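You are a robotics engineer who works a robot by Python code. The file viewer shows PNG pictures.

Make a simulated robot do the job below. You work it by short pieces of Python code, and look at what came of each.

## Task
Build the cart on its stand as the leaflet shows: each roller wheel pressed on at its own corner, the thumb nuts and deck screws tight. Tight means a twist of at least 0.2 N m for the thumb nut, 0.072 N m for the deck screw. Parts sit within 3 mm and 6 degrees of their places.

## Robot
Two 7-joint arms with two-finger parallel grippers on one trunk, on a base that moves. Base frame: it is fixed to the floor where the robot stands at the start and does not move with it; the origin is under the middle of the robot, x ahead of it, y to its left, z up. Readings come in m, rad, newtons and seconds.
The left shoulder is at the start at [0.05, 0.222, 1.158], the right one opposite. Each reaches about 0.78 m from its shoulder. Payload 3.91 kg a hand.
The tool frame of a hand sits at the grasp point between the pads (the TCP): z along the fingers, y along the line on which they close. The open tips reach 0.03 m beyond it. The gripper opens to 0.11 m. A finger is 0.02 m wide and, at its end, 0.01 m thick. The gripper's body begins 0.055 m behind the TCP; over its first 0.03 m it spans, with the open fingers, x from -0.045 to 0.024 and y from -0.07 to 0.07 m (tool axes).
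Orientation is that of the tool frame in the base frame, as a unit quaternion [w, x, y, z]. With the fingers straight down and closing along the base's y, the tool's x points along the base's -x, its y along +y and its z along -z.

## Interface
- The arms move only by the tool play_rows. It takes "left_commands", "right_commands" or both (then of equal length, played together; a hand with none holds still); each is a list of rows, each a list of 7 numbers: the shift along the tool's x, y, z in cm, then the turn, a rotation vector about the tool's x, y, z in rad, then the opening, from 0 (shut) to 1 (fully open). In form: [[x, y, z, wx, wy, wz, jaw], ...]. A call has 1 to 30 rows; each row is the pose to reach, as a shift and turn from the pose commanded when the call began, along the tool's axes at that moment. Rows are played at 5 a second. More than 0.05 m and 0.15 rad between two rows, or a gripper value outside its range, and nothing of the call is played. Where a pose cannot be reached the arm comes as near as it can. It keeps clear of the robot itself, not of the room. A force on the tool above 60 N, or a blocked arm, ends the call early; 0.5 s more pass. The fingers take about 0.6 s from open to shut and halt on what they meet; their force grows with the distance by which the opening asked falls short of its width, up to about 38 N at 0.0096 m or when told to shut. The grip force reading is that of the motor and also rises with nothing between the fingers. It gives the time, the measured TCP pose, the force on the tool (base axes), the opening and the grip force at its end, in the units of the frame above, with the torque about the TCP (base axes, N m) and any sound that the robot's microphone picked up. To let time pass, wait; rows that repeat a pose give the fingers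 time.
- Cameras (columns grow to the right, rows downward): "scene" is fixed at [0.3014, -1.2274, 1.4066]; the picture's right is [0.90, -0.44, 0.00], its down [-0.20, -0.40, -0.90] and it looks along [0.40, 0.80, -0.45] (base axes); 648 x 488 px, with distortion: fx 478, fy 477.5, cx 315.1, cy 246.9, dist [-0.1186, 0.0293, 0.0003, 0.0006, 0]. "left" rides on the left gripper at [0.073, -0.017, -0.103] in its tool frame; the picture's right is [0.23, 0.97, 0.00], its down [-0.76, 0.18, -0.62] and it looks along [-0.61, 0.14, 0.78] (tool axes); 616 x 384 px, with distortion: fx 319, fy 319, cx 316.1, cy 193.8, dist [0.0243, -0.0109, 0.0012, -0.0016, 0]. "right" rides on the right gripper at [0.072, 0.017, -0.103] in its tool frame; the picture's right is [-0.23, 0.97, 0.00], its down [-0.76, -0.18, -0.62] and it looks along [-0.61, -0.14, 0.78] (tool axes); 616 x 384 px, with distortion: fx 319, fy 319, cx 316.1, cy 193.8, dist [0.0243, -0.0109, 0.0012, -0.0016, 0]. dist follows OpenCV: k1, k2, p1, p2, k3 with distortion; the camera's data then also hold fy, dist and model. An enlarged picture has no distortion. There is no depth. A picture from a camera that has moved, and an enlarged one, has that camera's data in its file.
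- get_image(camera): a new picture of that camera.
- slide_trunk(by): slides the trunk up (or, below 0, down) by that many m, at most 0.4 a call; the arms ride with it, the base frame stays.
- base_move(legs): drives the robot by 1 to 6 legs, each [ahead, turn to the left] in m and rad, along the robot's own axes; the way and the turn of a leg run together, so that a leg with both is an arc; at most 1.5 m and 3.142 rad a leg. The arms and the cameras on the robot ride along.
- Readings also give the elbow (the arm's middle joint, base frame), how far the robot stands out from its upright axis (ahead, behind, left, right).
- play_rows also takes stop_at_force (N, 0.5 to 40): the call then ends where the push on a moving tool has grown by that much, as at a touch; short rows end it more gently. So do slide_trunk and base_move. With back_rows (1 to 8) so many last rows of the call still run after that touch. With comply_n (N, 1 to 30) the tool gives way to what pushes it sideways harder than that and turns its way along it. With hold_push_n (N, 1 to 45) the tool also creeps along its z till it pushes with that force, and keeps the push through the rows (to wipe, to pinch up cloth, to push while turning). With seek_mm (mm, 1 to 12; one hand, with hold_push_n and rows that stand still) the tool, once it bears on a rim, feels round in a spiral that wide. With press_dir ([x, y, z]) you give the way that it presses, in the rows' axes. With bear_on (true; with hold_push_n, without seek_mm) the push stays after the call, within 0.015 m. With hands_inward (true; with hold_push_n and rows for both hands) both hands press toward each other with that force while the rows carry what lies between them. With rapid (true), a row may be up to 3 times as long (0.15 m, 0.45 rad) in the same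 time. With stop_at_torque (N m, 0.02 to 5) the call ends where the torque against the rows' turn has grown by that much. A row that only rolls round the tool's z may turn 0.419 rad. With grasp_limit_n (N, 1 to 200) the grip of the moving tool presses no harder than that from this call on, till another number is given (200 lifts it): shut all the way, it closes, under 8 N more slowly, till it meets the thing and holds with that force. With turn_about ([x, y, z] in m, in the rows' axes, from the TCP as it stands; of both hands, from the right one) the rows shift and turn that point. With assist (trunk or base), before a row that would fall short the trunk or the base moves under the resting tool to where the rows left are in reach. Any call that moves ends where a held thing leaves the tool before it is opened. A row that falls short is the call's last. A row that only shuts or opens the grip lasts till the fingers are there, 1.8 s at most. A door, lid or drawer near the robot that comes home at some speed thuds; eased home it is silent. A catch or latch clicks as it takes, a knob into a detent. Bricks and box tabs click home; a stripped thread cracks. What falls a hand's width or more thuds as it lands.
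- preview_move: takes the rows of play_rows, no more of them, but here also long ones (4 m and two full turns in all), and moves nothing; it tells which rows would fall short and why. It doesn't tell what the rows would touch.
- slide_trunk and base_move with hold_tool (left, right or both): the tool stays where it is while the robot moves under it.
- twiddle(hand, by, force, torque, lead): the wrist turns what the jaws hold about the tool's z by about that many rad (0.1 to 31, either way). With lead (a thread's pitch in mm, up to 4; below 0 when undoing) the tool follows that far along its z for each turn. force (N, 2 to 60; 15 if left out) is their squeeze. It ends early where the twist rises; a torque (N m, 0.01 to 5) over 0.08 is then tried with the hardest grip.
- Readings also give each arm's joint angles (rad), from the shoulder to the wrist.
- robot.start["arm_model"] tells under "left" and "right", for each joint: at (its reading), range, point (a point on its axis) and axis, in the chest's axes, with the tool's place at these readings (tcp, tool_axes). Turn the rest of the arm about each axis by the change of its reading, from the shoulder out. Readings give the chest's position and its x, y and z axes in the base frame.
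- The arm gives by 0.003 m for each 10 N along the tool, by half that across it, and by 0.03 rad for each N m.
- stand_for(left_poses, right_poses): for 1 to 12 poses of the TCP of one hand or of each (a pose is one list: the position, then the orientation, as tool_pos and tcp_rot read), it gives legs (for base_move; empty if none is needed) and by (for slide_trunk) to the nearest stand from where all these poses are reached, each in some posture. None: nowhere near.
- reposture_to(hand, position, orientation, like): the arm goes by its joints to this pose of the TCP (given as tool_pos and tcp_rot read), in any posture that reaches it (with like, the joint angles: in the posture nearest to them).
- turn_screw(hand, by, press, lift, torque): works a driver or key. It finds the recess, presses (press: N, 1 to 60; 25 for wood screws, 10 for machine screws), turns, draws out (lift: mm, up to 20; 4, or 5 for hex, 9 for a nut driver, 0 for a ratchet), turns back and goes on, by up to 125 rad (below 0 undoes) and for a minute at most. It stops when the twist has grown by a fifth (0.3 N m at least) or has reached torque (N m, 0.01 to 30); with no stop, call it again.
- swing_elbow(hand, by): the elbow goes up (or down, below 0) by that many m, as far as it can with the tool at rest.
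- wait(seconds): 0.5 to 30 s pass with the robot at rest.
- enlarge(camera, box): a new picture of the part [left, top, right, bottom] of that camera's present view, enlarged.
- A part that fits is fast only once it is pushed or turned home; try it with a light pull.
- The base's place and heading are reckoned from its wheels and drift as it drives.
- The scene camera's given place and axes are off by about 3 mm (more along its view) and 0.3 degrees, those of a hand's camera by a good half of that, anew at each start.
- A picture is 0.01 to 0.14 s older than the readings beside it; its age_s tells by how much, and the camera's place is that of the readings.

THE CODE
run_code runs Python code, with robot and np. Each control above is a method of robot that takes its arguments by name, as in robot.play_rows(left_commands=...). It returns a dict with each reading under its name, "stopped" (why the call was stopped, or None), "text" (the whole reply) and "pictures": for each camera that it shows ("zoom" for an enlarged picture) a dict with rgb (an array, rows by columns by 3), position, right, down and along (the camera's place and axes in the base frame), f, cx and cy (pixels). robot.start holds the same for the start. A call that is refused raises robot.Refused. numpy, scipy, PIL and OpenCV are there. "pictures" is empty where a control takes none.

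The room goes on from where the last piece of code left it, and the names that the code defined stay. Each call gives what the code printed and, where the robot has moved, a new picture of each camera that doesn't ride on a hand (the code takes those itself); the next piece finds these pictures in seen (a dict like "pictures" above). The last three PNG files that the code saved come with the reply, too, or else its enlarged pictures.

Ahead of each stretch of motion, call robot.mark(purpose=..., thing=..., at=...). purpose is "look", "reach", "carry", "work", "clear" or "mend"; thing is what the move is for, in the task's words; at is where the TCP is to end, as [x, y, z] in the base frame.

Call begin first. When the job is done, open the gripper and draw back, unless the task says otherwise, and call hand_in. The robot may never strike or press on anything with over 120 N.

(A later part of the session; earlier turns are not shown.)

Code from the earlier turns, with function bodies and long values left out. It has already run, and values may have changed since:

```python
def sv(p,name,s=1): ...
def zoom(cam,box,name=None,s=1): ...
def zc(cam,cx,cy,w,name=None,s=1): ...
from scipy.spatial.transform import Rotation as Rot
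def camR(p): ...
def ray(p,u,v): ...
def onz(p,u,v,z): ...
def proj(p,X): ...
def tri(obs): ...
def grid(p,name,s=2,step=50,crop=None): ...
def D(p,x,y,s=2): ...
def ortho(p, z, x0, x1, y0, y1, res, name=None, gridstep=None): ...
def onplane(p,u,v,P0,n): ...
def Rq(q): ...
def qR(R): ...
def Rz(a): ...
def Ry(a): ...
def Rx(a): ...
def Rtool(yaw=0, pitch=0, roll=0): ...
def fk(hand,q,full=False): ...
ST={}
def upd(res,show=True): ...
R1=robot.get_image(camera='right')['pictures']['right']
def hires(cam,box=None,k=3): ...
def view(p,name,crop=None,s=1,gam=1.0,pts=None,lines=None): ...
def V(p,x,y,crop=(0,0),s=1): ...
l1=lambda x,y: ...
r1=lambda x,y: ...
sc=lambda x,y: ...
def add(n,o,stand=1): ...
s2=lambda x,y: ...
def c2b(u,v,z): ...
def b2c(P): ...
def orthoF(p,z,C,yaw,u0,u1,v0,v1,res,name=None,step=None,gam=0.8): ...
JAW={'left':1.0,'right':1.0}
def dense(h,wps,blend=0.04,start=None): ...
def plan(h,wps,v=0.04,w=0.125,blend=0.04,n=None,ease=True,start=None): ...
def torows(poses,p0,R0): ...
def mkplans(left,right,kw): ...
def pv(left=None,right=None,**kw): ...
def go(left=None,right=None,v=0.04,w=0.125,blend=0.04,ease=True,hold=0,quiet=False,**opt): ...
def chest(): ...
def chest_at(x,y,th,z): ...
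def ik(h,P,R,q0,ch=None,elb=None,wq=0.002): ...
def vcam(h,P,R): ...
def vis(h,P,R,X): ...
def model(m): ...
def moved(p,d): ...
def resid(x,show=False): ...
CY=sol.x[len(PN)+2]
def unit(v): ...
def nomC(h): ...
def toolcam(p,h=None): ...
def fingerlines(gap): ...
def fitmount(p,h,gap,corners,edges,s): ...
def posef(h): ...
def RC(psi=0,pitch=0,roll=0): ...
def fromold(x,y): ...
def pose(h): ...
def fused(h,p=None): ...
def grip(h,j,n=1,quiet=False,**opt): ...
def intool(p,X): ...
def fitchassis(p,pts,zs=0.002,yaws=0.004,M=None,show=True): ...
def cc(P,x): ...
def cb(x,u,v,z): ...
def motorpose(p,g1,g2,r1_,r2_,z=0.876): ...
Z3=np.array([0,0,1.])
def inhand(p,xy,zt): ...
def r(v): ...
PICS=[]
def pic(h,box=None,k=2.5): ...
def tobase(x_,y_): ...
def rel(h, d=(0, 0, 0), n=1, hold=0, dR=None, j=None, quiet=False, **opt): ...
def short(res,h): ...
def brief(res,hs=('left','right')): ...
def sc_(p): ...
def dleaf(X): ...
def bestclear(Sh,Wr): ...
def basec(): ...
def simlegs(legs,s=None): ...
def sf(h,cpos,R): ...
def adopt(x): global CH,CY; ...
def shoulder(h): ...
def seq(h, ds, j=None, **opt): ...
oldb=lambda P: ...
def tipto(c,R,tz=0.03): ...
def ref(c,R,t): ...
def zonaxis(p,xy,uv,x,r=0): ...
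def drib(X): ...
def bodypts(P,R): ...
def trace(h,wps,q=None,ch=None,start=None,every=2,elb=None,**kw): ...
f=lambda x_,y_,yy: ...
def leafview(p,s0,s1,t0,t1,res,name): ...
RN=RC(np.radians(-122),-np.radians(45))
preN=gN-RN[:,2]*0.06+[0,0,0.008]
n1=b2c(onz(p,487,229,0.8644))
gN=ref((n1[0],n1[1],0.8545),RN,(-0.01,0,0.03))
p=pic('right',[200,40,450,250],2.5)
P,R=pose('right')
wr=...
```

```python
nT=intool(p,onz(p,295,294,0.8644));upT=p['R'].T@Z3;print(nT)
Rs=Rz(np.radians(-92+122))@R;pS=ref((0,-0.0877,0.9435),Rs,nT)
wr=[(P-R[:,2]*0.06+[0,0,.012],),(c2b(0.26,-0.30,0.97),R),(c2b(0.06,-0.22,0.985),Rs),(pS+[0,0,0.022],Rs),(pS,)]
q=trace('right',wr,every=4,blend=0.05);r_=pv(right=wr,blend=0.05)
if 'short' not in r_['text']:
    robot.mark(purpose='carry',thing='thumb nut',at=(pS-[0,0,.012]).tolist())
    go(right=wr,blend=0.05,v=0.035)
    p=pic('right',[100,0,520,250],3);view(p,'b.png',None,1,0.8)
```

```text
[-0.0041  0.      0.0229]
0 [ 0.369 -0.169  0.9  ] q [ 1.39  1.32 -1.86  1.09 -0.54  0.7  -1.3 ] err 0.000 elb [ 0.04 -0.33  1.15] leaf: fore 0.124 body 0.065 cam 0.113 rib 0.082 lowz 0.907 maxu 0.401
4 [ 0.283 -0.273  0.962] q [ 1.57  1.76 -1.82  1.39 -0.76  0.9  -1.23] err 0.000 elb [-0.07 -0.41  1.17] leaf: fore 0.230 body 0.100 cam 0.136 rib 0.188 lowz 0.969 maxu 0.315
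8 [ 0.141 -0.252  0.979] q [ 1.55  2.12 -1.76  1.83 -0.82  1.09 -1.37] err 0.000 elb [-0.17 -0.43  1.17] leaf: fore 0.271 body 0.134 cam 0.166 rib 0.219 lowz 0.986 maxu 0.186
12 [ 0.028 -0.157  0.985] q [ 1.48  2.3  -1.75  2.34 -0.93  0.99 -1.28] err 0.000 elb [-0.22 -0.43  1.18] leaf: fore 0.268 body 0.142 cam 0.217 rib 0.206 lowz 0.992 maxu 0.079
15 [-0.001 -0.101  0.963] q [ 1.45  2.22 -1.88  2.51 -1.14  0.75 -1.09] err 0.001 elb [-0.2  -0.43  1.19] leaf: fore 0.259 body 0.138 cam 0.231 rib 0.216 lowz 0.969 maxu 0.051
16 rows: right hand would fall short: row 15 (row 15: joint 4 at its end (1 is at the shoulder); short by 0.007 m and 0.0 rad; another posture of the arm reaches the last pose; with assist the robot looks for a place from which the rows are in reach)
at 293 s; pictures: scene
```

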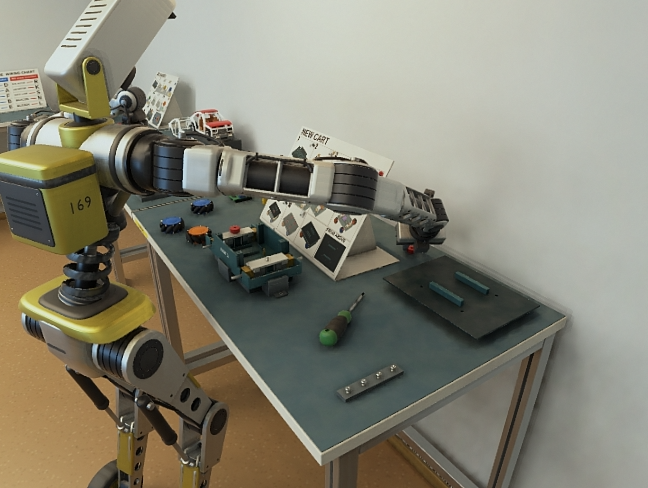

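```python
wr=[(P-R[:,2]*0.06+[0,0,.012],),(c2b(0.26,-0.30,0.97),R),(c2b(0.05,-0.19,0.985),Rs)]
robot.mark(purpose='carry',thing='thumb nut',at=(pS-[0,0,.012]).tolist())
go(right=wr,blend=0.05,v=0.035)
res=upd(robot.base_move(legs=[[0,-0.53]],hold_tool='right'),False);brief(res);print(basec())
p=pic('right',[0,0,616,250],2.2);view(p,'b.png',None,1,0.8)
```

```text
t 296.1 stops so far: 2
   right c [ 0.0494 -0.19    0.9829] z [ 0.0167  0.71   -0.704 ] F(uvz) [-0.1  0.  -0.3] T [0.002 0.02  0.01 ] gap 0.0248 38.2 []
      q [1.531, 2.278, -1.756, 2.19, -0.887, 1.108, -1.367] elb [-0.2173 -0.4274  1.1735]
t 301.3 stops so far: 2
   left c [0.01   0.2353 1.028 ] z [-0.0037  0.0033 -1.    ] F(uvz) [ 0.   0.4 -1.8] T [ 0.007 -0.031  0.01 ] gap 0.0383 37.7 []
      q [1.339, 0.963, -1.121, 2.211, -1.52, 1.861, -1.04] elb [-0.0987  0.4896  1.1378]
t  
   right c [ 0.0485 -0.1928  0.9825] z [ 0.0274  0.7093 -0.7044] F(uvz) [-0.1  0.2  0.5] T [-0.022 -0.018 -0.03 ] gap 0.0248 38.0 []
      q [1.497, 1.326, -1.667, 1.936, -0.915, 1.018, -1.197] elb [-0.1999 -0.4707  1.1607]
[-0.3363  0.0356 -0.0071]
right fused [ 0.6826 -0.445   0.9829] c [ 0.0489 -0.1927  0.9829] sd [0.7577 0.4939 0.6919] (554, 1354, 3)
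at 301 s; pictures: scene, b.png
```

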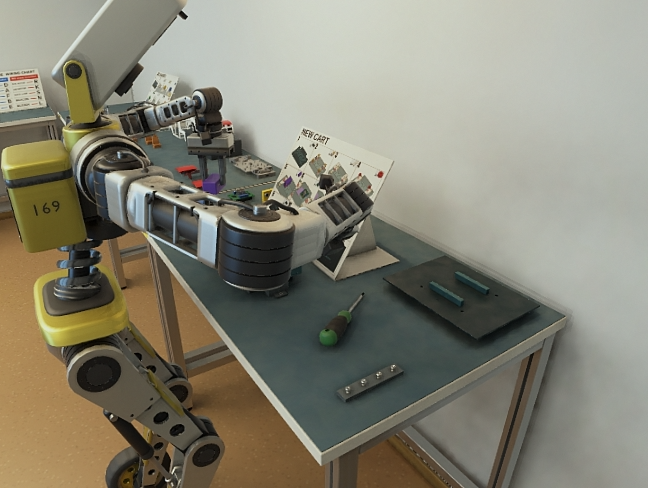

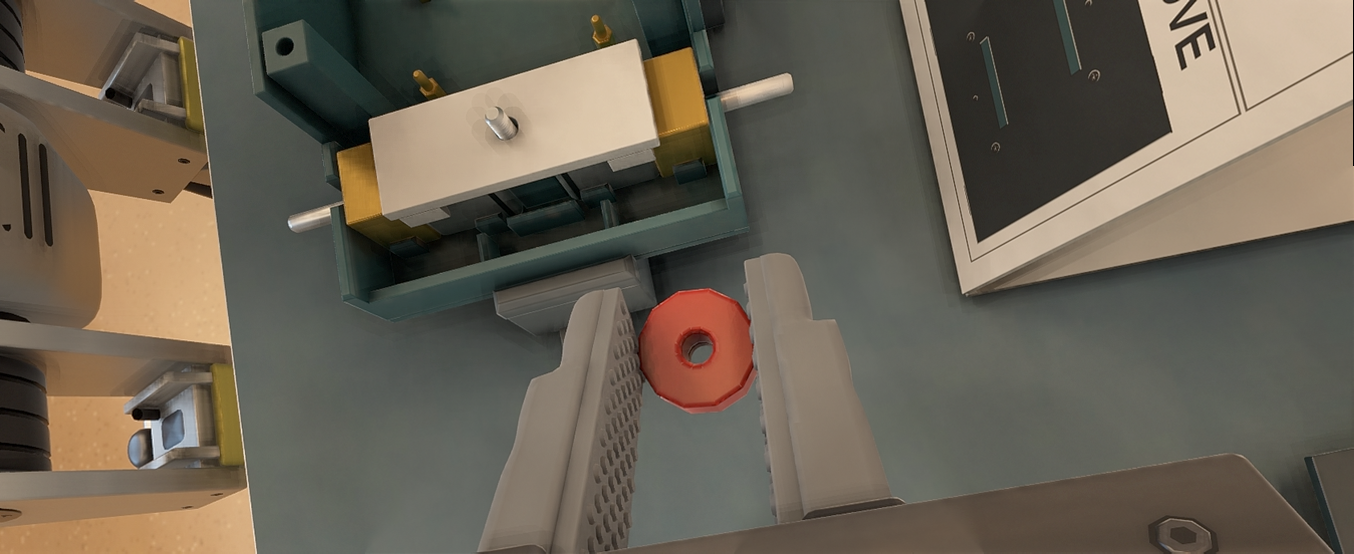

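```python
x=fitchassis(p,{'postNR':(285,46),'studR':(492,114),'soNR':(418,74),'soFR':(595,19),(0.0888,-0.088,0.895):(791,83),(-0.0888,-0.088,0.895):(291,225)},yaws=0.02);adopt(x)
Rs=Rot.from_rotvec(np.cross(pose('right')[1]@upT,Z3)).as_matrix()@pose('right')[1]
pS=ref((0,-0.0877,0.9425),Rs,nT)
go(right=[(pS+[0,0,0.02],Rs),(pS,)],blend=0.02,v=0.025)
p=pic('right',[130,0,520,230],3);view(p,'b.png',None,1,0.8)
```

```text
chassis offset (u,v,z) mm [-0.0029  2.3859 -1.2564] yaw -0.0026 res [ 0.7  0.6 -0.5 -1.7 -1.5 -0.5  0.1 -0.6  0.5  1.4  0.7  0.9 -0.6 -0.1]
CH [ 0.6131 -0.2563  0.    ] 0.10449076146878516 base [-0.3364  0.0324 -0.0045]
t 303.2 stops so far: 2
   right c [-0.0006 -0.1011  0.9616] z [ 0.0263  0.7101 -0.7036] F(uvz) [-0.1  0.5 -0.6] T [ 0.031  0.007 -0.01 ] gap 0.0248 38.1 []
      q [1.443, 1.223, -1.717, 2.22, -1.215, 0.747, -0.813] elb [-0.1756 -0.4636  1.1548]
right fused [ 0.6229 -0.3568  0.9621] c [-0.0007 -0.101   0.9621] sd [0.647  0.206  0.6942] (694, 1172, 3)
at 303 s; pictures: scene, b.png
```

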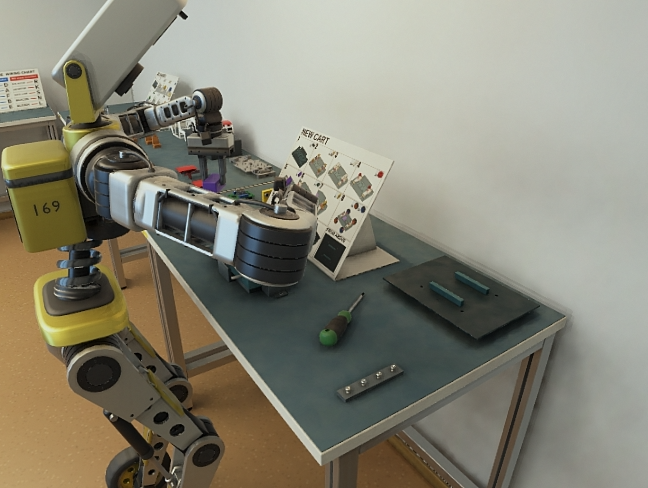

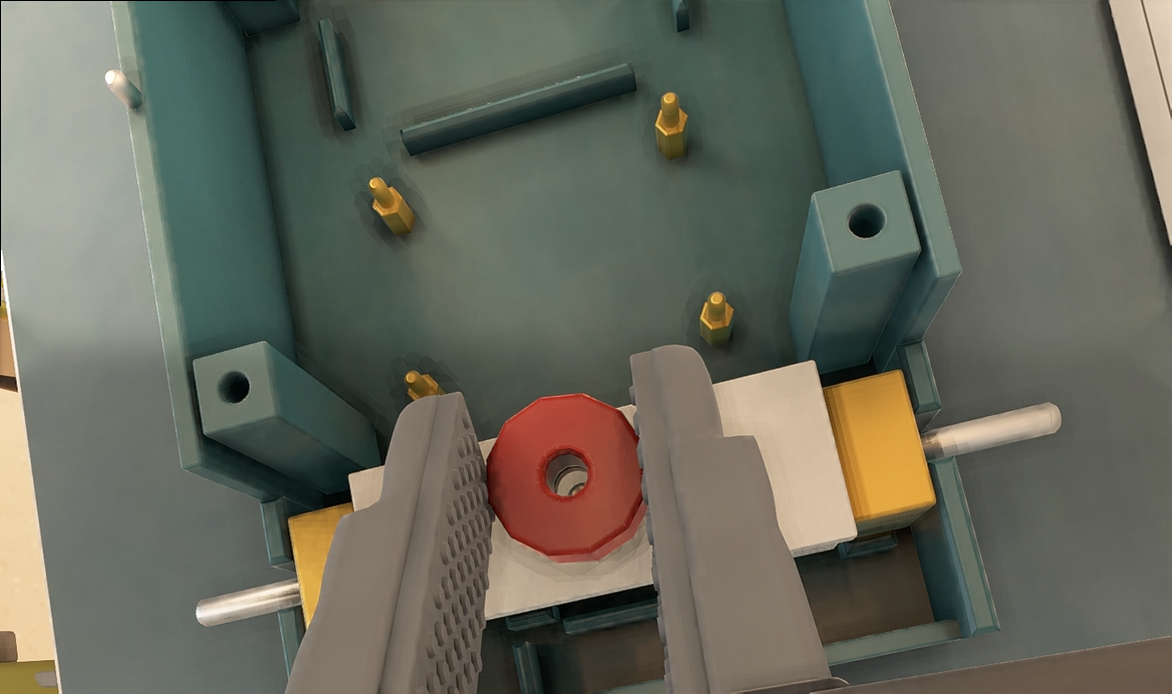

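```python
x=fitchassis(p,{'postNR':(233,387),'postFR':(866,221),'pinN':(113,77),'soNL':(376,184),'soFL':(669,99),'soFR':(717,298),'soNR':(411,377)})
tc=toolcam(p);top=onplane(tc,566,472,nT,upT);B=cc(p['P']+p['R']@(top-upT*0.0144),x);print('nut bottom',B,top)
zz=pic('right',[285,125,355,190],6)
circ=lambda c,r:[cb(x,c[0]+r*np.cos(a),c[1]+r*np.sin(a),c[2]) for a in np.linspace(0,6.3,30)]
view(zz,'a.png',None,1.6,0.6,lines=[circ((0,-0.088,0.9232),0.002),circ(B,0.0033)])
```

```text
chassis offset (u,v,z) mm [-0.2935  0.4654  0.2677] yaw 0.0006 res [ 0.8  0.5 -0.4  0.6  0.5  0.2 -1.2 -1.4  0.4 -1.5 -0.1  0.6 -0.2  0.5  0.1  0.1]
nut bottom [ 0.0003 -0.0877  0.9284] [-0.0039  0.0003  0.0231]
right fused [ 0.6229 -0.3568  0.9621] c [-0.0007 -0.101   0.9621] sd [0.647  0.206  0.6942] (392, 616, 3)
at 303 s; pictures: a.png
```

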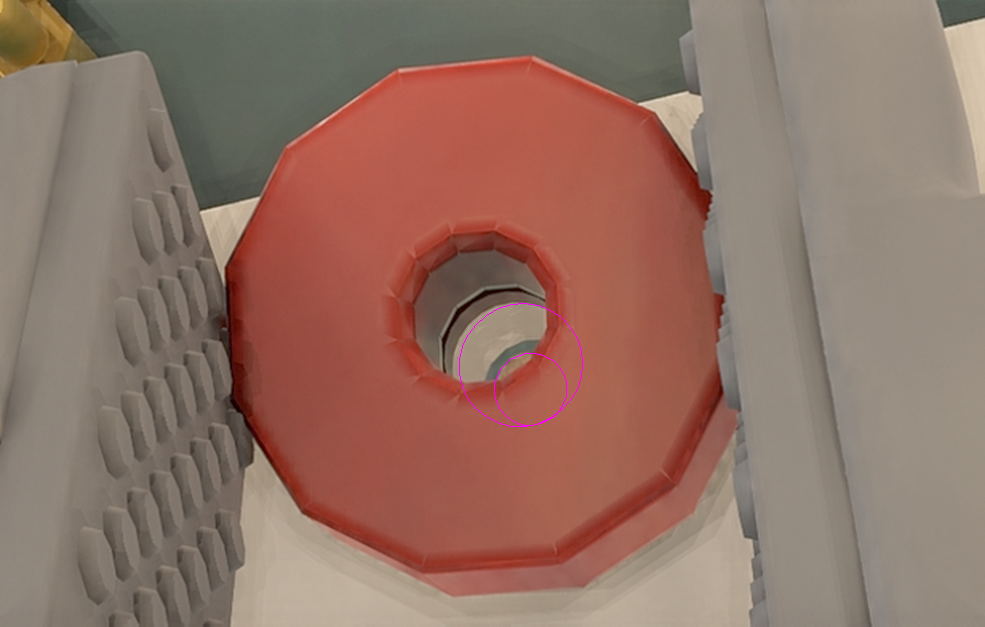

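```python
robot.mark(purpose='work',thing='thumb nut',at=(pS-[0,0,.012]).tolist())
r_=seq('right',[(-0.0001,-0.0001,-z) for z in np.linspace(0.002,0.0135,7)],stop_at_force=6)
P,R=pose('right');print(cc(P+R@(top-upT*0.0144),x))
zz=pic('right',[285,125,355,190],6);view(zz,'a.png',None,1.2,0.6)
```

```text
t 305.3 stops so far: 2 | stopped in row 7 (right hand): the force on the tool changed by as much as was asked; the commanded pose now lies on the row's line, as far along as the tool got
   right c [-0.0006 -0.101   0.9501] z [ 0.0285  0.7112 -0.7025] F(uvz) [ 0.6 -0.5  0.6] T [ 0.053  0.025 -0.01 ] gap 0.0248 38.0 []
[ 0.0005 -0.0877  0.9164]
right fused [ 0.6233 -0.3568  0.9503] c [-0.0003 -0.101   0.9503] sd [0.66   0.1691 0.3294] (392, 616, 3)
at 305 s; pictures: scene, a.png
```

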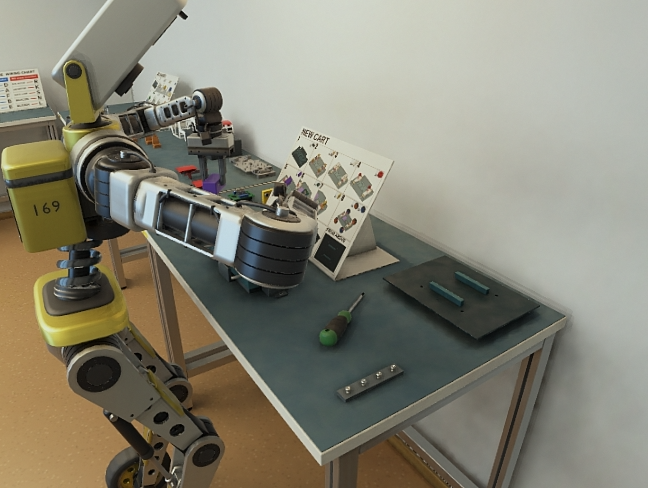

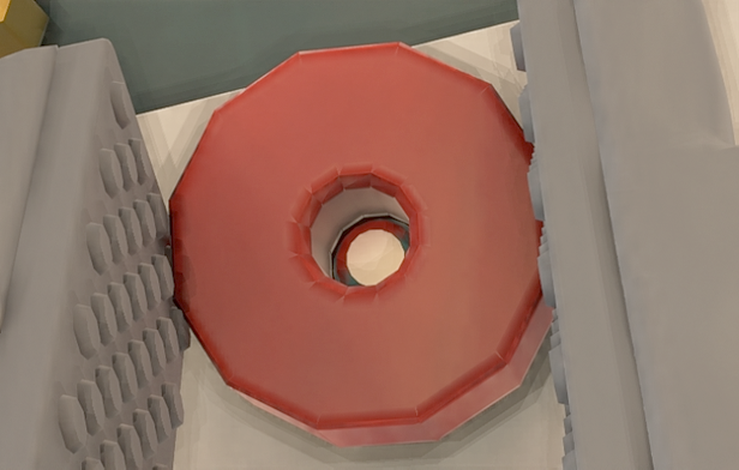

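```python
grip('right',0.34,quiet=True)
go(right=[(cb(x,0,-0.094,0.953),RC(np.radians(-92),-0.4)),(cb(x,0,-0.0879,0.9497),RC(np.radians(-92)))],blend=0.003)
p=pic('right',[130,0,520,230],3);view(p,'b.png',None,1,0.8)
```

```text
t 308.2 stops so far: 2
   right c [-0.0003 -0.087   0.9497] z [ 0.0056 -0.0036 -1.    ] F(uvz) [-0.  -0.3  0.3] T [-0.014 -0.039  0.01 ] gap 0.0377 0.0 []
      q [1.73, 0.677, -1.845, 2.18, -1.574, 1.361, -0.065] elb [-0.0498 -0.3654  1.2011]
right fused [ 0.6219 -0.3429  0.9499] c [-0.0003 -0.0871  0.9499] sd [0.4496 0.3221 0.4739] (694, 1172, 3)
at 308 s; pictures: scene, b.png
```

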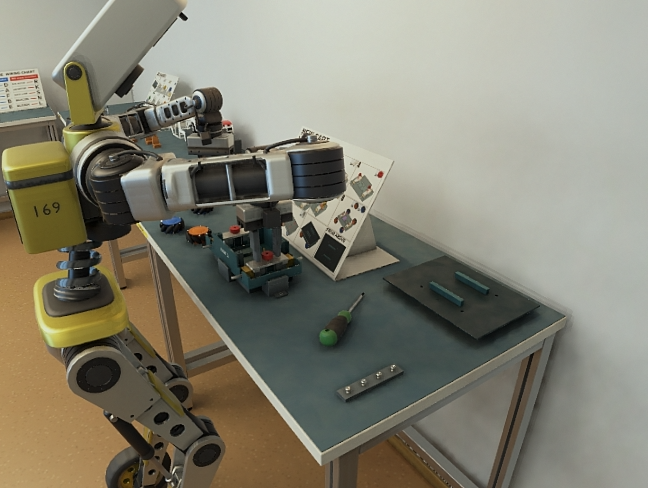

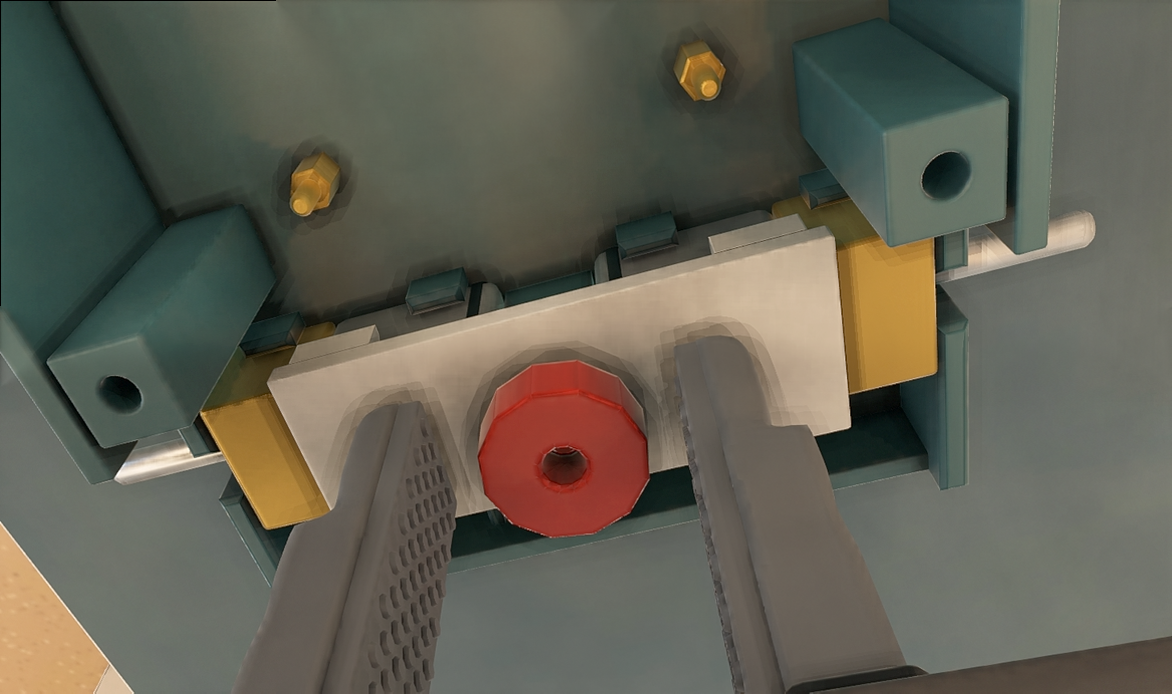

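```python
x=fitchassis(p,{'postNR':(120,394),'postFR':(947,175),'soNR':(302,206),'soFR':(709,89),'pbFR':(794,44),'pbNR':(243,205)})
print('tip axis',cc(p['P']+p['R']@[0,0,0.025],x),'nut',cc(onz(p,565,466,0.9308+x[2]),x),inhand(p,(565,466),0.019))
T=cc(p['P']+p['R']@[0,0,0.025],x)
if np.hypot(T[0],T[1]+0.088)<0.0016:
    r_=robot.twiddle(hand='right',by=31,force=15,torque=0.32,lead=1.25);upd(r_,False);brief(r_,['right']);JAW['right']=ST['right_finger_gap']/0.11
    if 'stopped:' not in r_['text']:
        r_=robot.twiddle(hand='right',by=31,force=15,torque=0.32,lead=1.25);upd(r_,False);brief(r_,['right']);JAW['right']=ST['right_finger_gap']/0.11
    p=pic('right',[130,0,520,230],3);view(p,'b.png',None,0.8,0.8);zt_=zc('scene',268,256,30,'c.png',1.0)
```

```text
chassis offset (u,v,z) mm [ 0.4127 -0.0965 -0.3955] yaw 0.0019 res [ 1.1 -0.1 -0.8  0.9 -1.1 -0.3  0.7 -1.2  1.   0.1 -0.9  0.5 -0.2  0.5]
tip axis [-0.0007 -0.0871  0.9253] nut [ 0.0001 -0.0877  0.9308] [-0.0004  0.0009  0.019 ]
t 374.8 stops so far: 2 | fingers rolled: 21.468 | strokes: 8
   right c [ 0.0006 -0.0877  0.9455] z [-0.0098 -0.0024 -0.9999] F(uvz) [-0.4  0.   0.5] T [ 0.009 -0.011 -0.02 ] gap 0.0391 0.0 [('left_mean force', [0.06, -0.14, -0.97]), ('right_mean force', [-0.44, -0.35, -0.07])]
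      q [1.049, 0.632, -1.124, 2.164, -1.852, 1.895, 2.48] elb [-0.0696 -0.3533  1.0506]
t 414.5 stops so far: 2 | fingers rolled: 4.014 | strokes: 5 | stopped: the twist at the wrist rose to the torque asked for
   right c [ 0.0018 -0.0877  0.944 ] z [-0.0097 -0.0006 -1.    ] F(uvz) [0.4 0.1 0.5] T [-0.01   0.001  0.03 ] gap 0.0392 0.1 [('left_mean force', [-0.17, -0.05, -1.18]), ('right_mean force', [0.05, -0.16, 0.08])]
      q [1.143, 0.663, -1.232, 2.162, -1.808, 1.808, 0.679] elb [-0.0648 -0.3602  1.0703]
right fused [ 0.6233 -0.3432  0.9441] c [ 0.0011 -0.0875  0.9441] sd [1.3396 0.5845 0.2241] (694, 1172, 3)
at 415 s; pictures: scene, b.png, c.png
```

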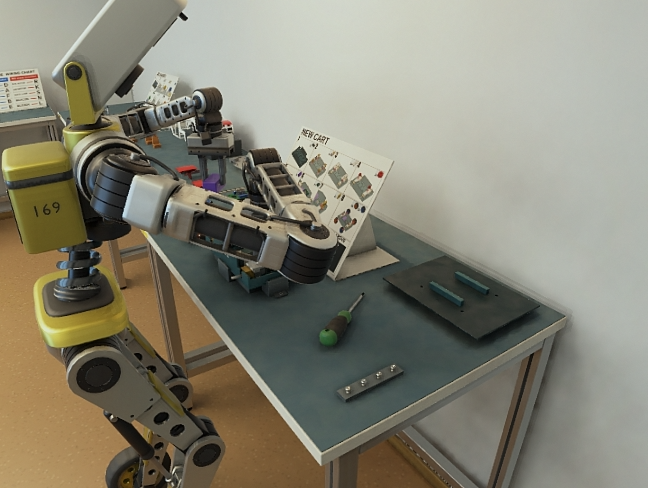

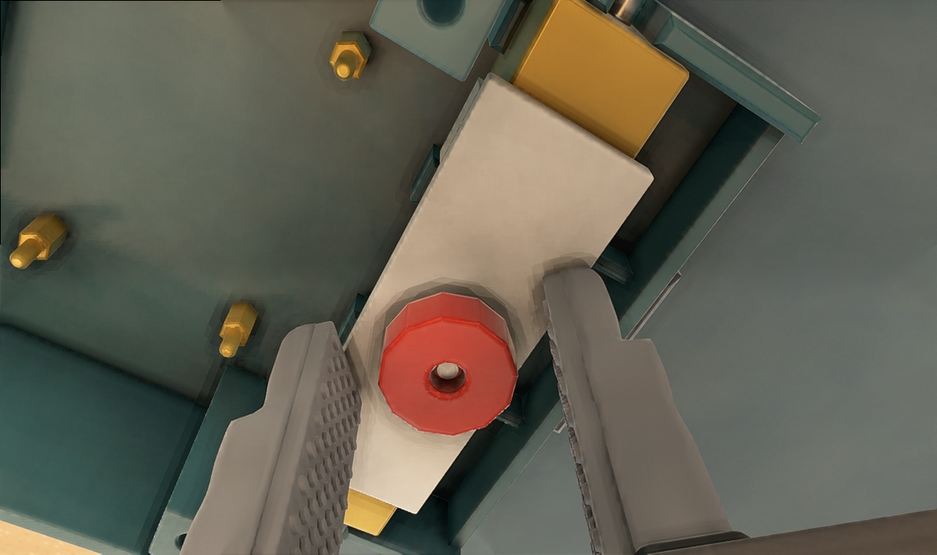

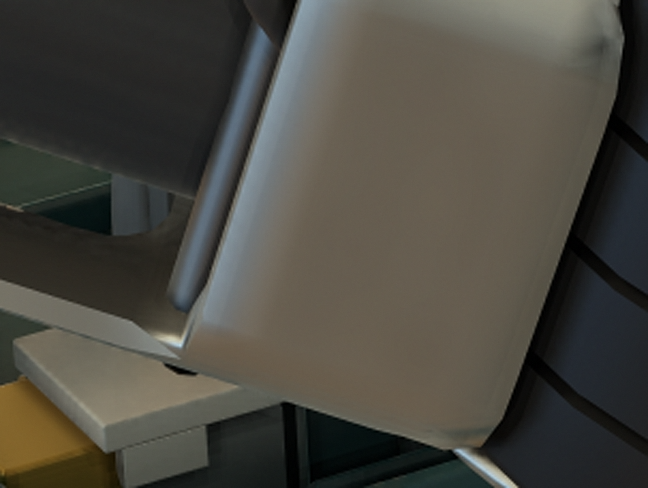

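```python
adopt(x*[1,1,0,1])
P,R=pose('right');psiR=np.arctan2(-R[1,0],-R[0,0])-CY;print(psiR,ST['right_joint angles'][6])
psiR=psiR if psiR<0 else psiR-2*np.pi
wr=[(P+[0,0,.06],),(c2b(-0.02,-0.2,1.03),RC(psiR+0.8)),(c2b(-0.03,-0.31,1.03),RC(psiR+1.7),0.8)]
wl=[(c2b(0.003,0.06,1.02),RC(0.05)),(c2b(-0.001,0.031,1.0),RC(0)),(c2b(-0.001,0.031,0.958),)]
r_=pv(left=wl,right=wr,blend=0.03)
if 'short' not in r_['text']:
    robot.mark(purpose='carry',thing='battery',at=c2b(0,0.031,0.928).tolist())
    go(left=wl,right=wr,blend=0.03)
    pl=pic('left',[60,0,520,250],3);view(pl,'b.png',None,1,0.7)
```

```text
CH [ 0.6135 -0.2564  0.    ] 0.1063536357252476 base [-0.3367  0.0332 -0.0064]
-2.4206454926017122 0.679
17 rows: every row is in reach
t 418.6 stops so far: 2
   left c [-0.0019  0.0303  0.9581] z [-0.0021  0.0009 -1.    ] F(uvz) [ 0.1  0.2 -0.9] T [ 0.03  -0.003  0.02 ] gap 0.0383 38.1 []
      q [1.438, 0.291, -1.506, 1.951, -1.679, 1.644, -1.478] elb [0.0064 0.3197 1.1299]
t  
   right c [-0.0298 -0.309   1.03  ] z [ 0.0026  0.0004 -1.    ] F(uvz) [ 0.2 -0.1 -0.4] T [ 0.01  -0.001  0.   ] gap 0.0882 0.0 []
      q [1.344, 1.497, -1.126, 2.241, -1.447, 1.751, -1.688] elb [-0.2513 -0.4841  1.1647]
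left fused [ 0.608  -0.2263  0.9582] c [-0.0023  0.0305  0.9582] sd [0.6901 0.2324 0.3835] (753, 1380, 3)
at 419 s; pictures: scene, b.png
```

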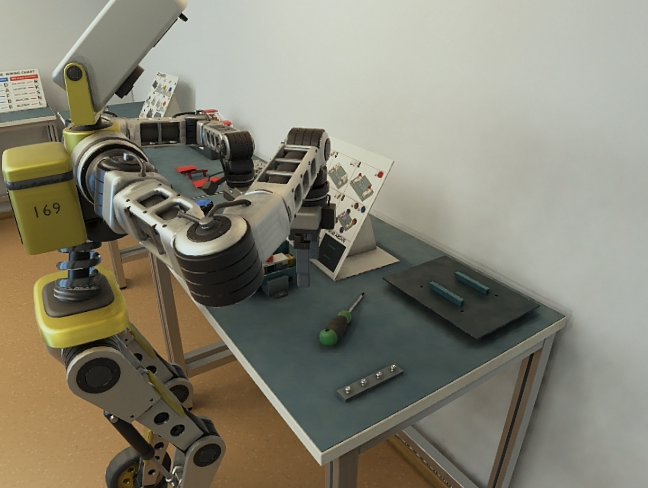

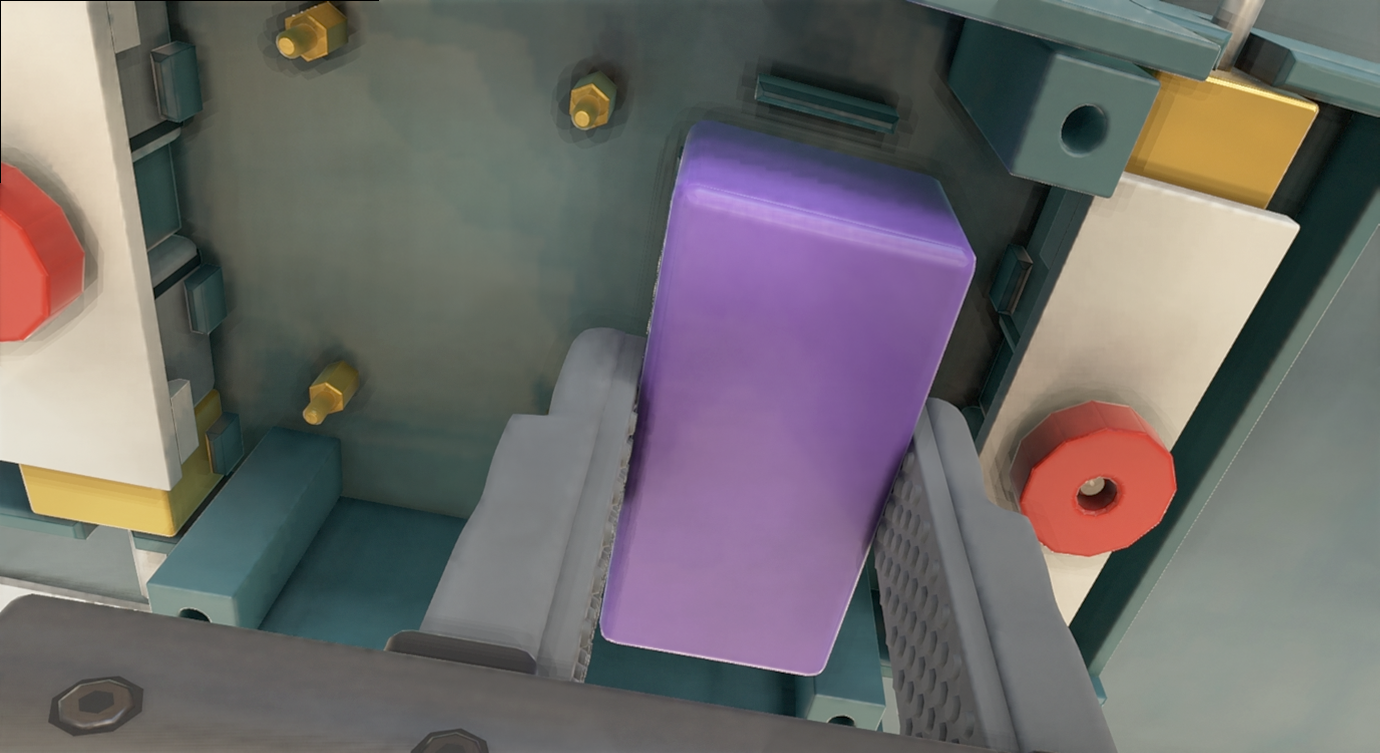

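```python
x=fitchassis(pl,{'postNL':(1085,130),'soNL':(583,119),'soNR':(288,46),'soFR':(312,416),(0,0.088,0.9265):(1098,493)})
P,R=pose('left')
print('TCP in fitted chassis',cc(pl['P'],x))
for xy in [(677,186),(976,262),(823,676),(601,637)]:
    t=inhand(pl,xy,0.0159); print(t.round(4), cc(pl['P']+pl['R']@t,x).round(4))
for xy in [(697,120),(938,178)]:
    t=inhand(pl,xy,0.0469); print(t.round(4), cc(pl['P']+pl['R']@t,x).round(4))
for xy in [(756,85),(898,122)]:
    print(cc(onz(pl,*xy,0.888),x).round(4))
view(pl,'a.png')
```

```text
chassis offset (u,v,z) mm [-0.4535  0.2268 -0.6467] yaw -0.0018 res [-0.9 -0.4  1.  -0.6 -0.3 -0.5  0.5  1.1  0.1  0.9 -0.3 -0.4]
TCP in fitted chassis [-0.0019  0.0302  0.9588]
[ 0.0362 -0.0193  0.0159] [-0.0381  0.011   0.943 ]
[0.0356 0.0188 0.0159] [-0.0375  0.049   0.943 ]
[-0.0381  0.0189  0.0159] [0.0361 0.0492 0.9429]
[-0.0378 -0.0193  0.0159] [0.0359 0.011  0.9428]
[ 0.0365 -0.0187  0.0469] [-0.0385  0.0116  0.912 ]
[0.0368 0.0179 0.0469] [-0.0388  0.0481  0.912 ]
[-0.0404  0.0197  0.8886]
[-0.0403  0.044   0.8886]
at 419 s; pictures: a.png
```

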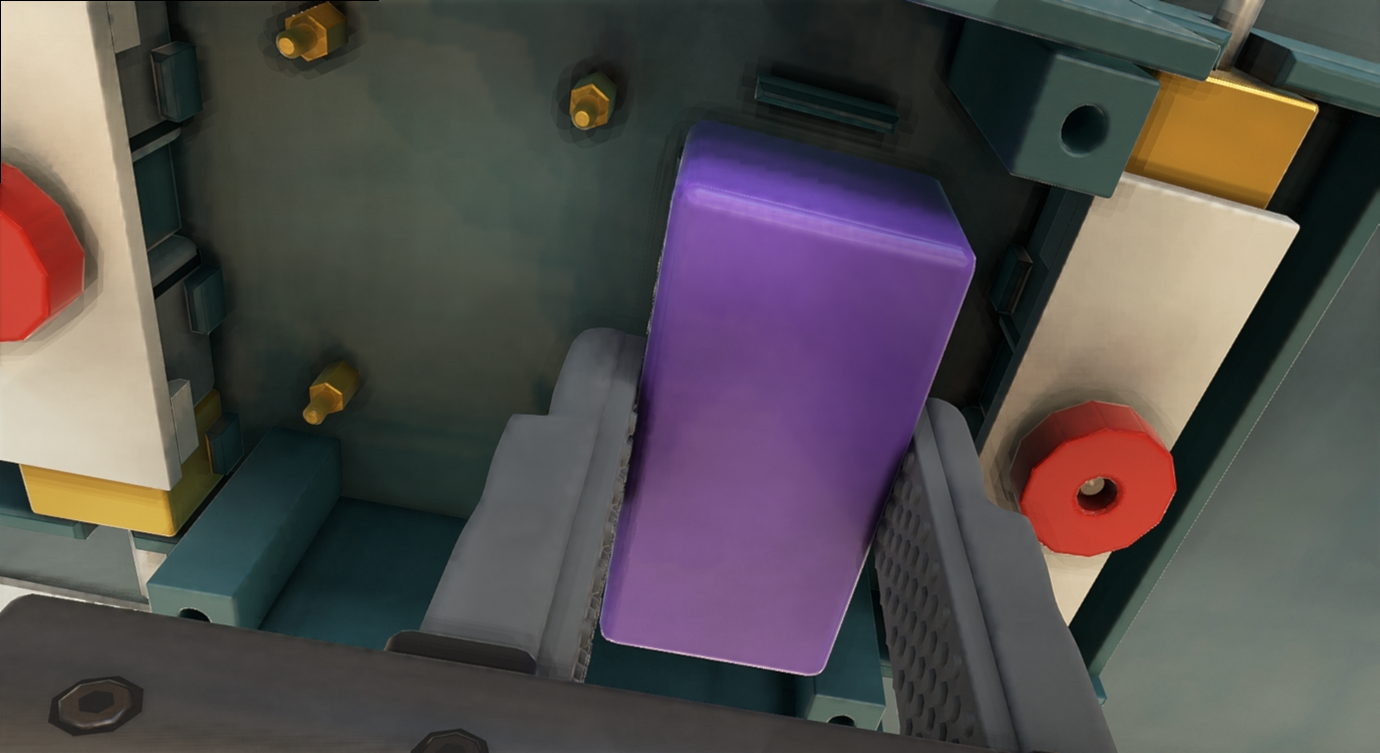

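```python
robot.mark(purpose='carry',thing='battery',at=list(c2b(-0.001,0.031,0.9285)))
ds=[(0.0004,0.0005,-0.005),(0.0008,0.001,-0.010),(0.0008,0.001,-0.015)]+[(0.0008,0.001,-0.015-0.003*i) for i in range(1,8)]
res=seq('left',ds,stop_at_force=8)
print(res['text'])
pl=pic('left');view(pl,'a.png')
print(cc(pl['P'],x))
```

```text
t 421.1 stops so far: 2 | stopped in row 10 (left hand): the force on the tool changed by as much as was asked; the commanded pose now lies on the row's line, as far along as the tool got
   left c [0.0003 0.0325 0.9292] z [-0.0006  0.0007 -1.    ] F(uvz) [-1.2  0.7  0.5] T [-0.003 -0.03   0.05 ] gap 0.0383 37.6 []
time: 421.1
left_tool_pos: [0.6104, -0.224, 0.9292]
left_tcp_rot: [-0.001, -0.054, 0.999, 0.0]
left_ft_force: [-1.3, 0.6, 0.5]
left_torque: [0.0, -0.03, 0.05]
left_finger_gap: 0.0383
left_finger_force: 37.6
left_joint angles: [1.391, 0.3, -1.555, 1.939, -1.745, 1.599, -1.492]
left_elbow: [0.5857, 0.0591, 1.1155]
right_tool_pos: [0.6165, -0.567, 1.03]
right_tcp_rot: [0.001, 0.301, 0.954, -0.001]
right_ft_force: [0.0, -1.1, 0.5]
right_torque: [0.0, -0.03, 0.03]
right_finger_gap: 0.0882
right_finger_force: 0.0
right_joint angles: [1.344, 1.497, -1.126, 2.241, -1.447, 1.751, -1.686]
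right_elbow: [0.415, -0.7644, 1.1647]
left joints allow a turn about the tool's z of: [1.396, -4.538]
trunk travel left (down, up): [-0.408, 0.074]
robot x, y, heading: [0.2752, -0.2592, 0.1]
stands out: [0.397, 0.293, 0.341, 0.581]
chest position: [0.2753, -0.2579, 1.1664]
chest axes: [[0.9957, 0.0926, 0.0001], [-0.0926, 0.9957, -0.0001], [-0.0001, 0.0001, 1.0]]
stops so far: 2
stopped in row 10 (left hand): the force on the tool changed by as much as was asked; the commanded pose now lies on the row's line, as far along as the tool got
left fused [ 0.6104 -0.2243  0.9293] c [0.0002 0.0322 0.9293] sd [0.0625 0.3554 0.2286] (629, 1539, 3)
[0.0006 0.032  0.93  ]
at 421 s; pictures: scene, a.png
```

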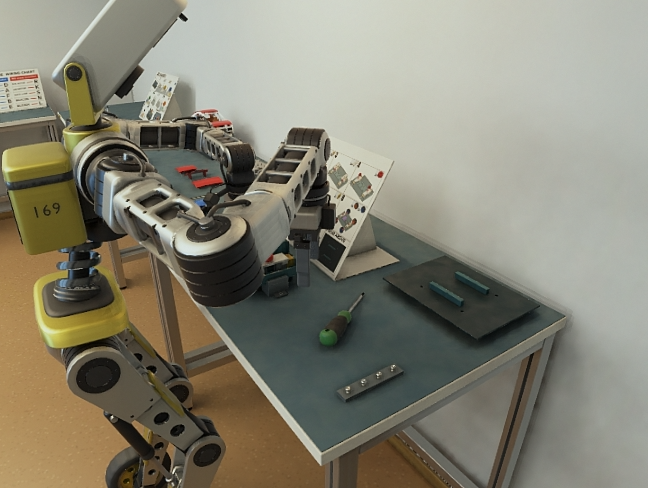

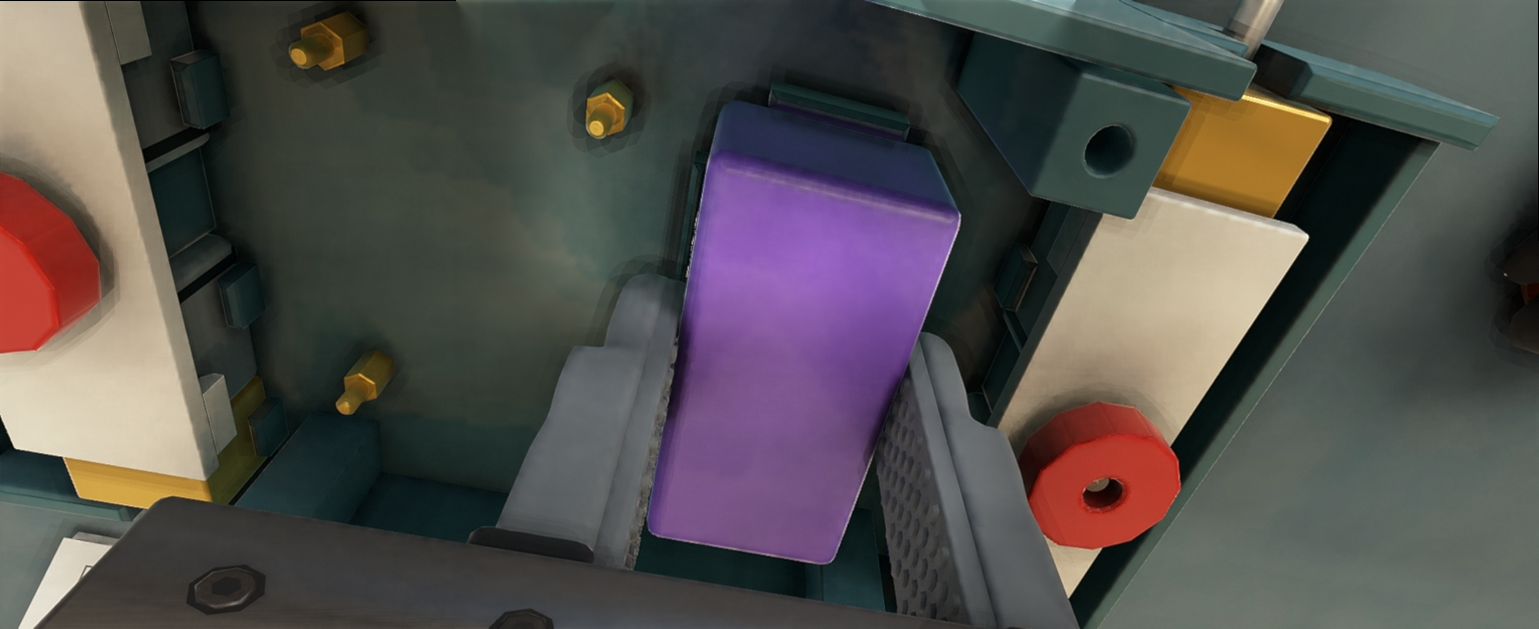

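```python
print(len(PICS))
X=c2b(0.18,0.448,0.87)
for i,p in enumerate(PICS):
    try:
        uv=proj(p,X)[0]; H,W=p['rgb'].shape[:2]
        d=(X-np.array(p['position']))@np.array(p['along'])
        if d>0 and 0<uv[0]<W and 0<uv[1]<H: print(i,uv.round(0),W,H,round(d,3),b2c(p['P']).round(3))
    except Exception as e: print(i,e)
```

```text
55
44 [1114.  536.] 1354 554 0.469 [0.062 0.076 1.09 ]
at 421 s; pictures: none, as the robot has not moved
```

```python
p=PICS[44];view(p,'a.png',crop=(900,330,1354,554),s=3)
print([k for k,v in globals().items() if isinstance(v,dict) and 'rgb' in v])
```

```text
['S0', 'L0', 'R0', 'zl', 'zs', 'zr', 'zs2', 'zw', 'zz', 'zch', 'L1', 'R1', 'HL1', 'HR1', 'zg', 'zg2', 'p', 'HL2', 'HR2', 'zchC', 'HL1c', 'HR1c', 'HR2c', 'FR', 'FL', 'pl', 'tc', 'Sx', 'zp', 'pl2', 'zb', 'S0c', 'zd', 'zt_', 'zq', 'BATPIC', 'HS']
at 421 s; pictures: a.png
```

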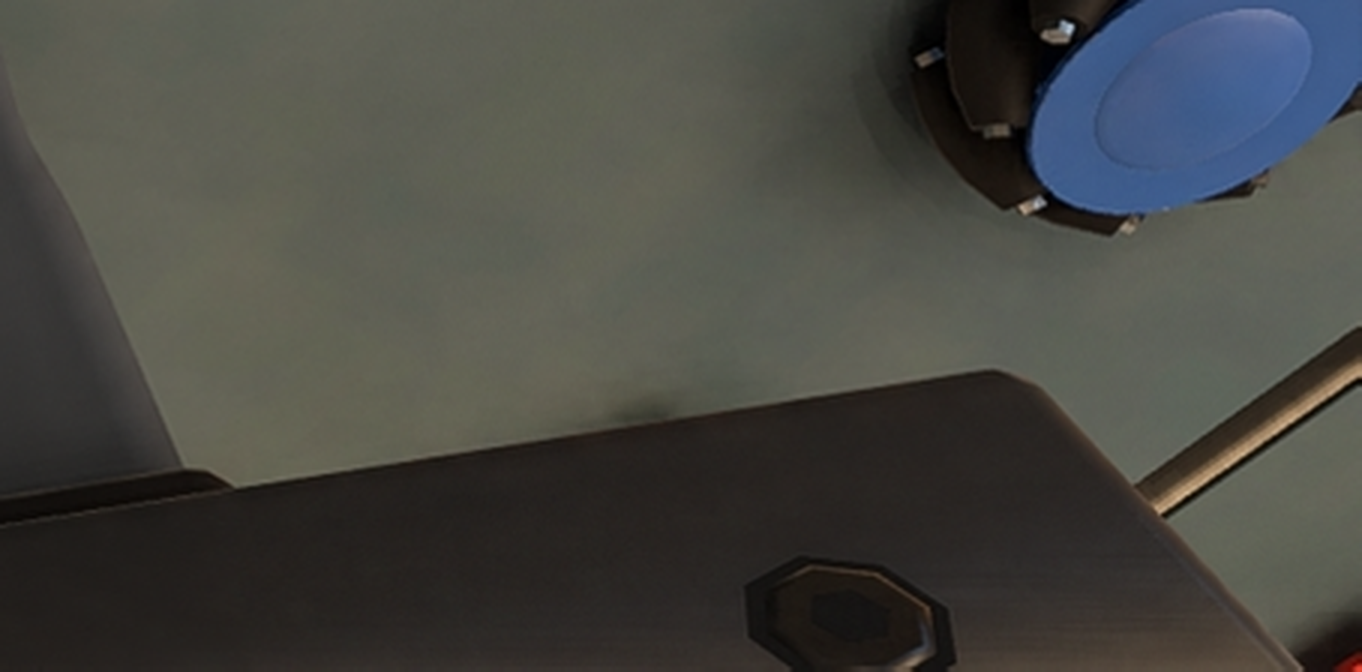

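```python
P,R=pose('left');c0=b2c(P)
wps=[(c2b(c0[0],c0[1],0.99),RC(0),0.42),(c2b(0.0,0.20,1.01),RC(0),0.5),(c2b(0.10,0.40,0.99),RC(0),0.5),(c2b(0.18,0.448,0.95),RC(0),0.5)]
trace('left',wps,every=2)
print(pv(left=wps)['text'])
```

```text
0 [0.    0.032 0.951] q [ 1.43  0.3  -1.52  1.95 -1.69  1.63 -1.48] err 0.000 elb [0.   0.32 1.13] leaf: fore 0.273 body 0.165 cam 0.302 rib 0.221 lowz 1.006 maxu 0.045
2 [0.    0.081 0.996] q [ 1.49  0.46 -1.42  2.07 -1.58  1.7  -1.53] err 0.000 elb [-0.01  0.37  1.15] leaf: fore 0.297 body 0.189 cam 0.327 rib 0.225 lowz 1.051 maxu 0.045
4 [0.    0.16  1.005] q [ 1.49  0.75 -1.38  2.2  -1.53  1.72 -1.68] err 0.000 elb [-0.05  0.44  1.15] leaf: fore 0.306 body 0.197 cam 0.334 rib 0.222 lowz 1.060 maxu 0.045
6 [0.018 0.237 1.006] q [ 1.48  1.01 -1.35  2.19 -1.53  1.71 -1.95] err 0.000 elb [-0.1   0.49  1.15] leaf: fore 0.293 body 0.184 cam 0.322 rib 0.204 lowz 1.061 maxu 0.063
8 [0.054 0.308 0.999] q [ 1.45  1.15 -1.35  2.03 -1.56  1.69 -2.25] err 0.000 elb [-0.14  0.52  1.15] leaf: fore 0.265 body 0.153 cam 0.291 rib 0.189 lowz 1.054 maxu 0.099
10 [0.09  0.378 0.992] q [ 1.44  1.21 -1.36  1.81 -1.6   1.67 -2.53] err 0.000 elb [-0.16  0.53  1.15] leaf: fore 0.255 body 0.136 cam 0.274 rib 0.205 lowz 1.047 maxu 0.135
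12 [0.146 0.427 0.967] q [ 1.41  1.11 -1.38  1.47 -1.65  1.61 -2.78] err 0.000 elb [-0.13  0.51  1.15] leaf: fore 0.237 body 0.130 cam 0.245 rib 0.219 lowz 1.022 maxu 0.191
14 [0.18  0.448 0.95 ] q [ 1.4   1.   -1.39  1.22 -1.67  1.58 -2.91] err 0.000 elb [-0.11  0.49  1.14] leaf: fore 0.229 body 0.139 cam 0.231 rib 0.230 lowz 1.005 maxu 0.225
15 rows: every row is in reach
every row is in reach
at 421 s; pictures: scene
```

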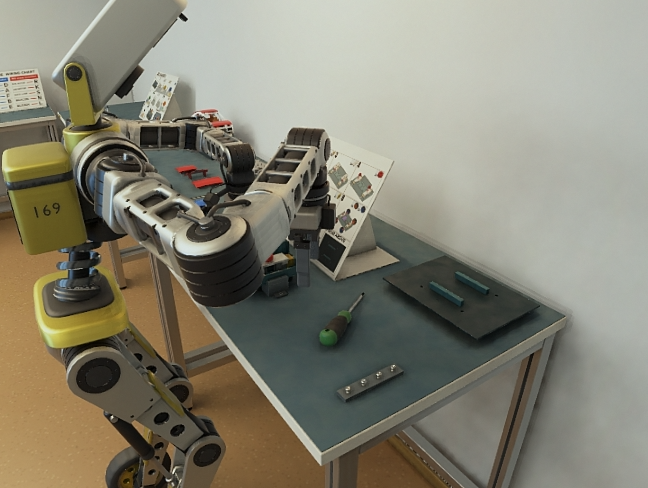

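```python
print(robot.start['arm_model']['left'])
robot.mark(purpose='clear',thing='battery',at=list(c2b(0,0.032,0.99)))
grip('left',0.42)
P,R=pose('left');c0=b2c(P)
robot.mark(purpose='reach',thing='board',at=list(c2b(0.18,0.448,0.95)))
wps=[(c2b(c0[0],c0[1],0.995),RC(0),0.42),(c2b(0.0,0.20,1.01),RC(0.05),0.6),(c2b(0.10,0.40,0.99),RC(0.1),0.7),(c2b(0.18,0.448,0.95),RC(0.1),0.7)]
go(left=wps,blend=0.03)
pl=pic('left',[0,0,616,300]);view(pl,'a.png')
```

```text
{'at': [1.9792, 0.41626, -1.53537, 1.68128, -1.17373, 1.72247, -1.83731], 'range': [[-1.15192, 2.96706], [-0.40143, 2.56563], [-2.56563, 2.56563], [0.03491, 2.51327], [-2.86234, 2.86234], [-2.00713, 2.00713], [-3.00197, 3.00197]], 'point': [[0.05, 0.1578, 0.0], [0.05, 0.2222, 0.0], [0.1249, 0.2583, 0.0324], [0.3069, 0.3243, 0.112], [0.3486, 0.2425, 0.1336], [0.3999, 0.0558, 0.1634], [0.3999, 0.0558, 0.1084]], 'axis': [[0.0, -1.0, 0.0], [-0.3972, 0.0, 0.9177], [-0.8394, -0.4043, -0.3633], [0.4101, -0.0325, -0.9115], [-0.262, 0.953, -0.1518], [0.9642, 0.2651, 0.0001], [-0.0003, 0.0007, 1.0]], 'slides': [False, False, False, False, False, False, False], 'tcp': [0.3999, 0.0557, -0.0266], 'tool_axes': [[-1.0, -0.0017, -0.0003], [-0.0017, 1.0, -0.0007], [0.0003, -0.0007, -1.0]]}
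t 421.6 stops so far: 2
   left c [-0.0004  0.0308  0.9285] z [ 0.0014  0.0014 -1.    ] F(uvz) [-0.6  0.1 -0.5] T [ 0.    0.   -0.01] gap 0.0464 0.1 [('left_mean force', [-0.13, 0.12, -0.17]), ('right_mean force', [-0.01, -0.21, 0.18])]
      q [1.391, 0.297, -1.555, 1.939, -1.745, 1.599, -1.491] elb [0.0058 0.3166 1.1155]
t 425.2 stops so far: 2
   left c [0.1796 0.4493 0.9497] z [-0.0017  0.0011 -1.    ] F(uvz) [ 0.4 -0.1  1. ] T [0.013 0.029 0.01 ] gap 0.0771 0.0 []
      q [1.374, 0.998, -1.354, 1.218, -1.688, 1.583, -2.82] elb [-0.1057  0.4911  1.1405]
left fused [0.7445 0.2091 0.9505] c [0.1796 0.4489 0.9505] sd [0.1214 0.5462 1.1966] (755, 1539, 3)
at 425 s; pictures: scene, a.png
```

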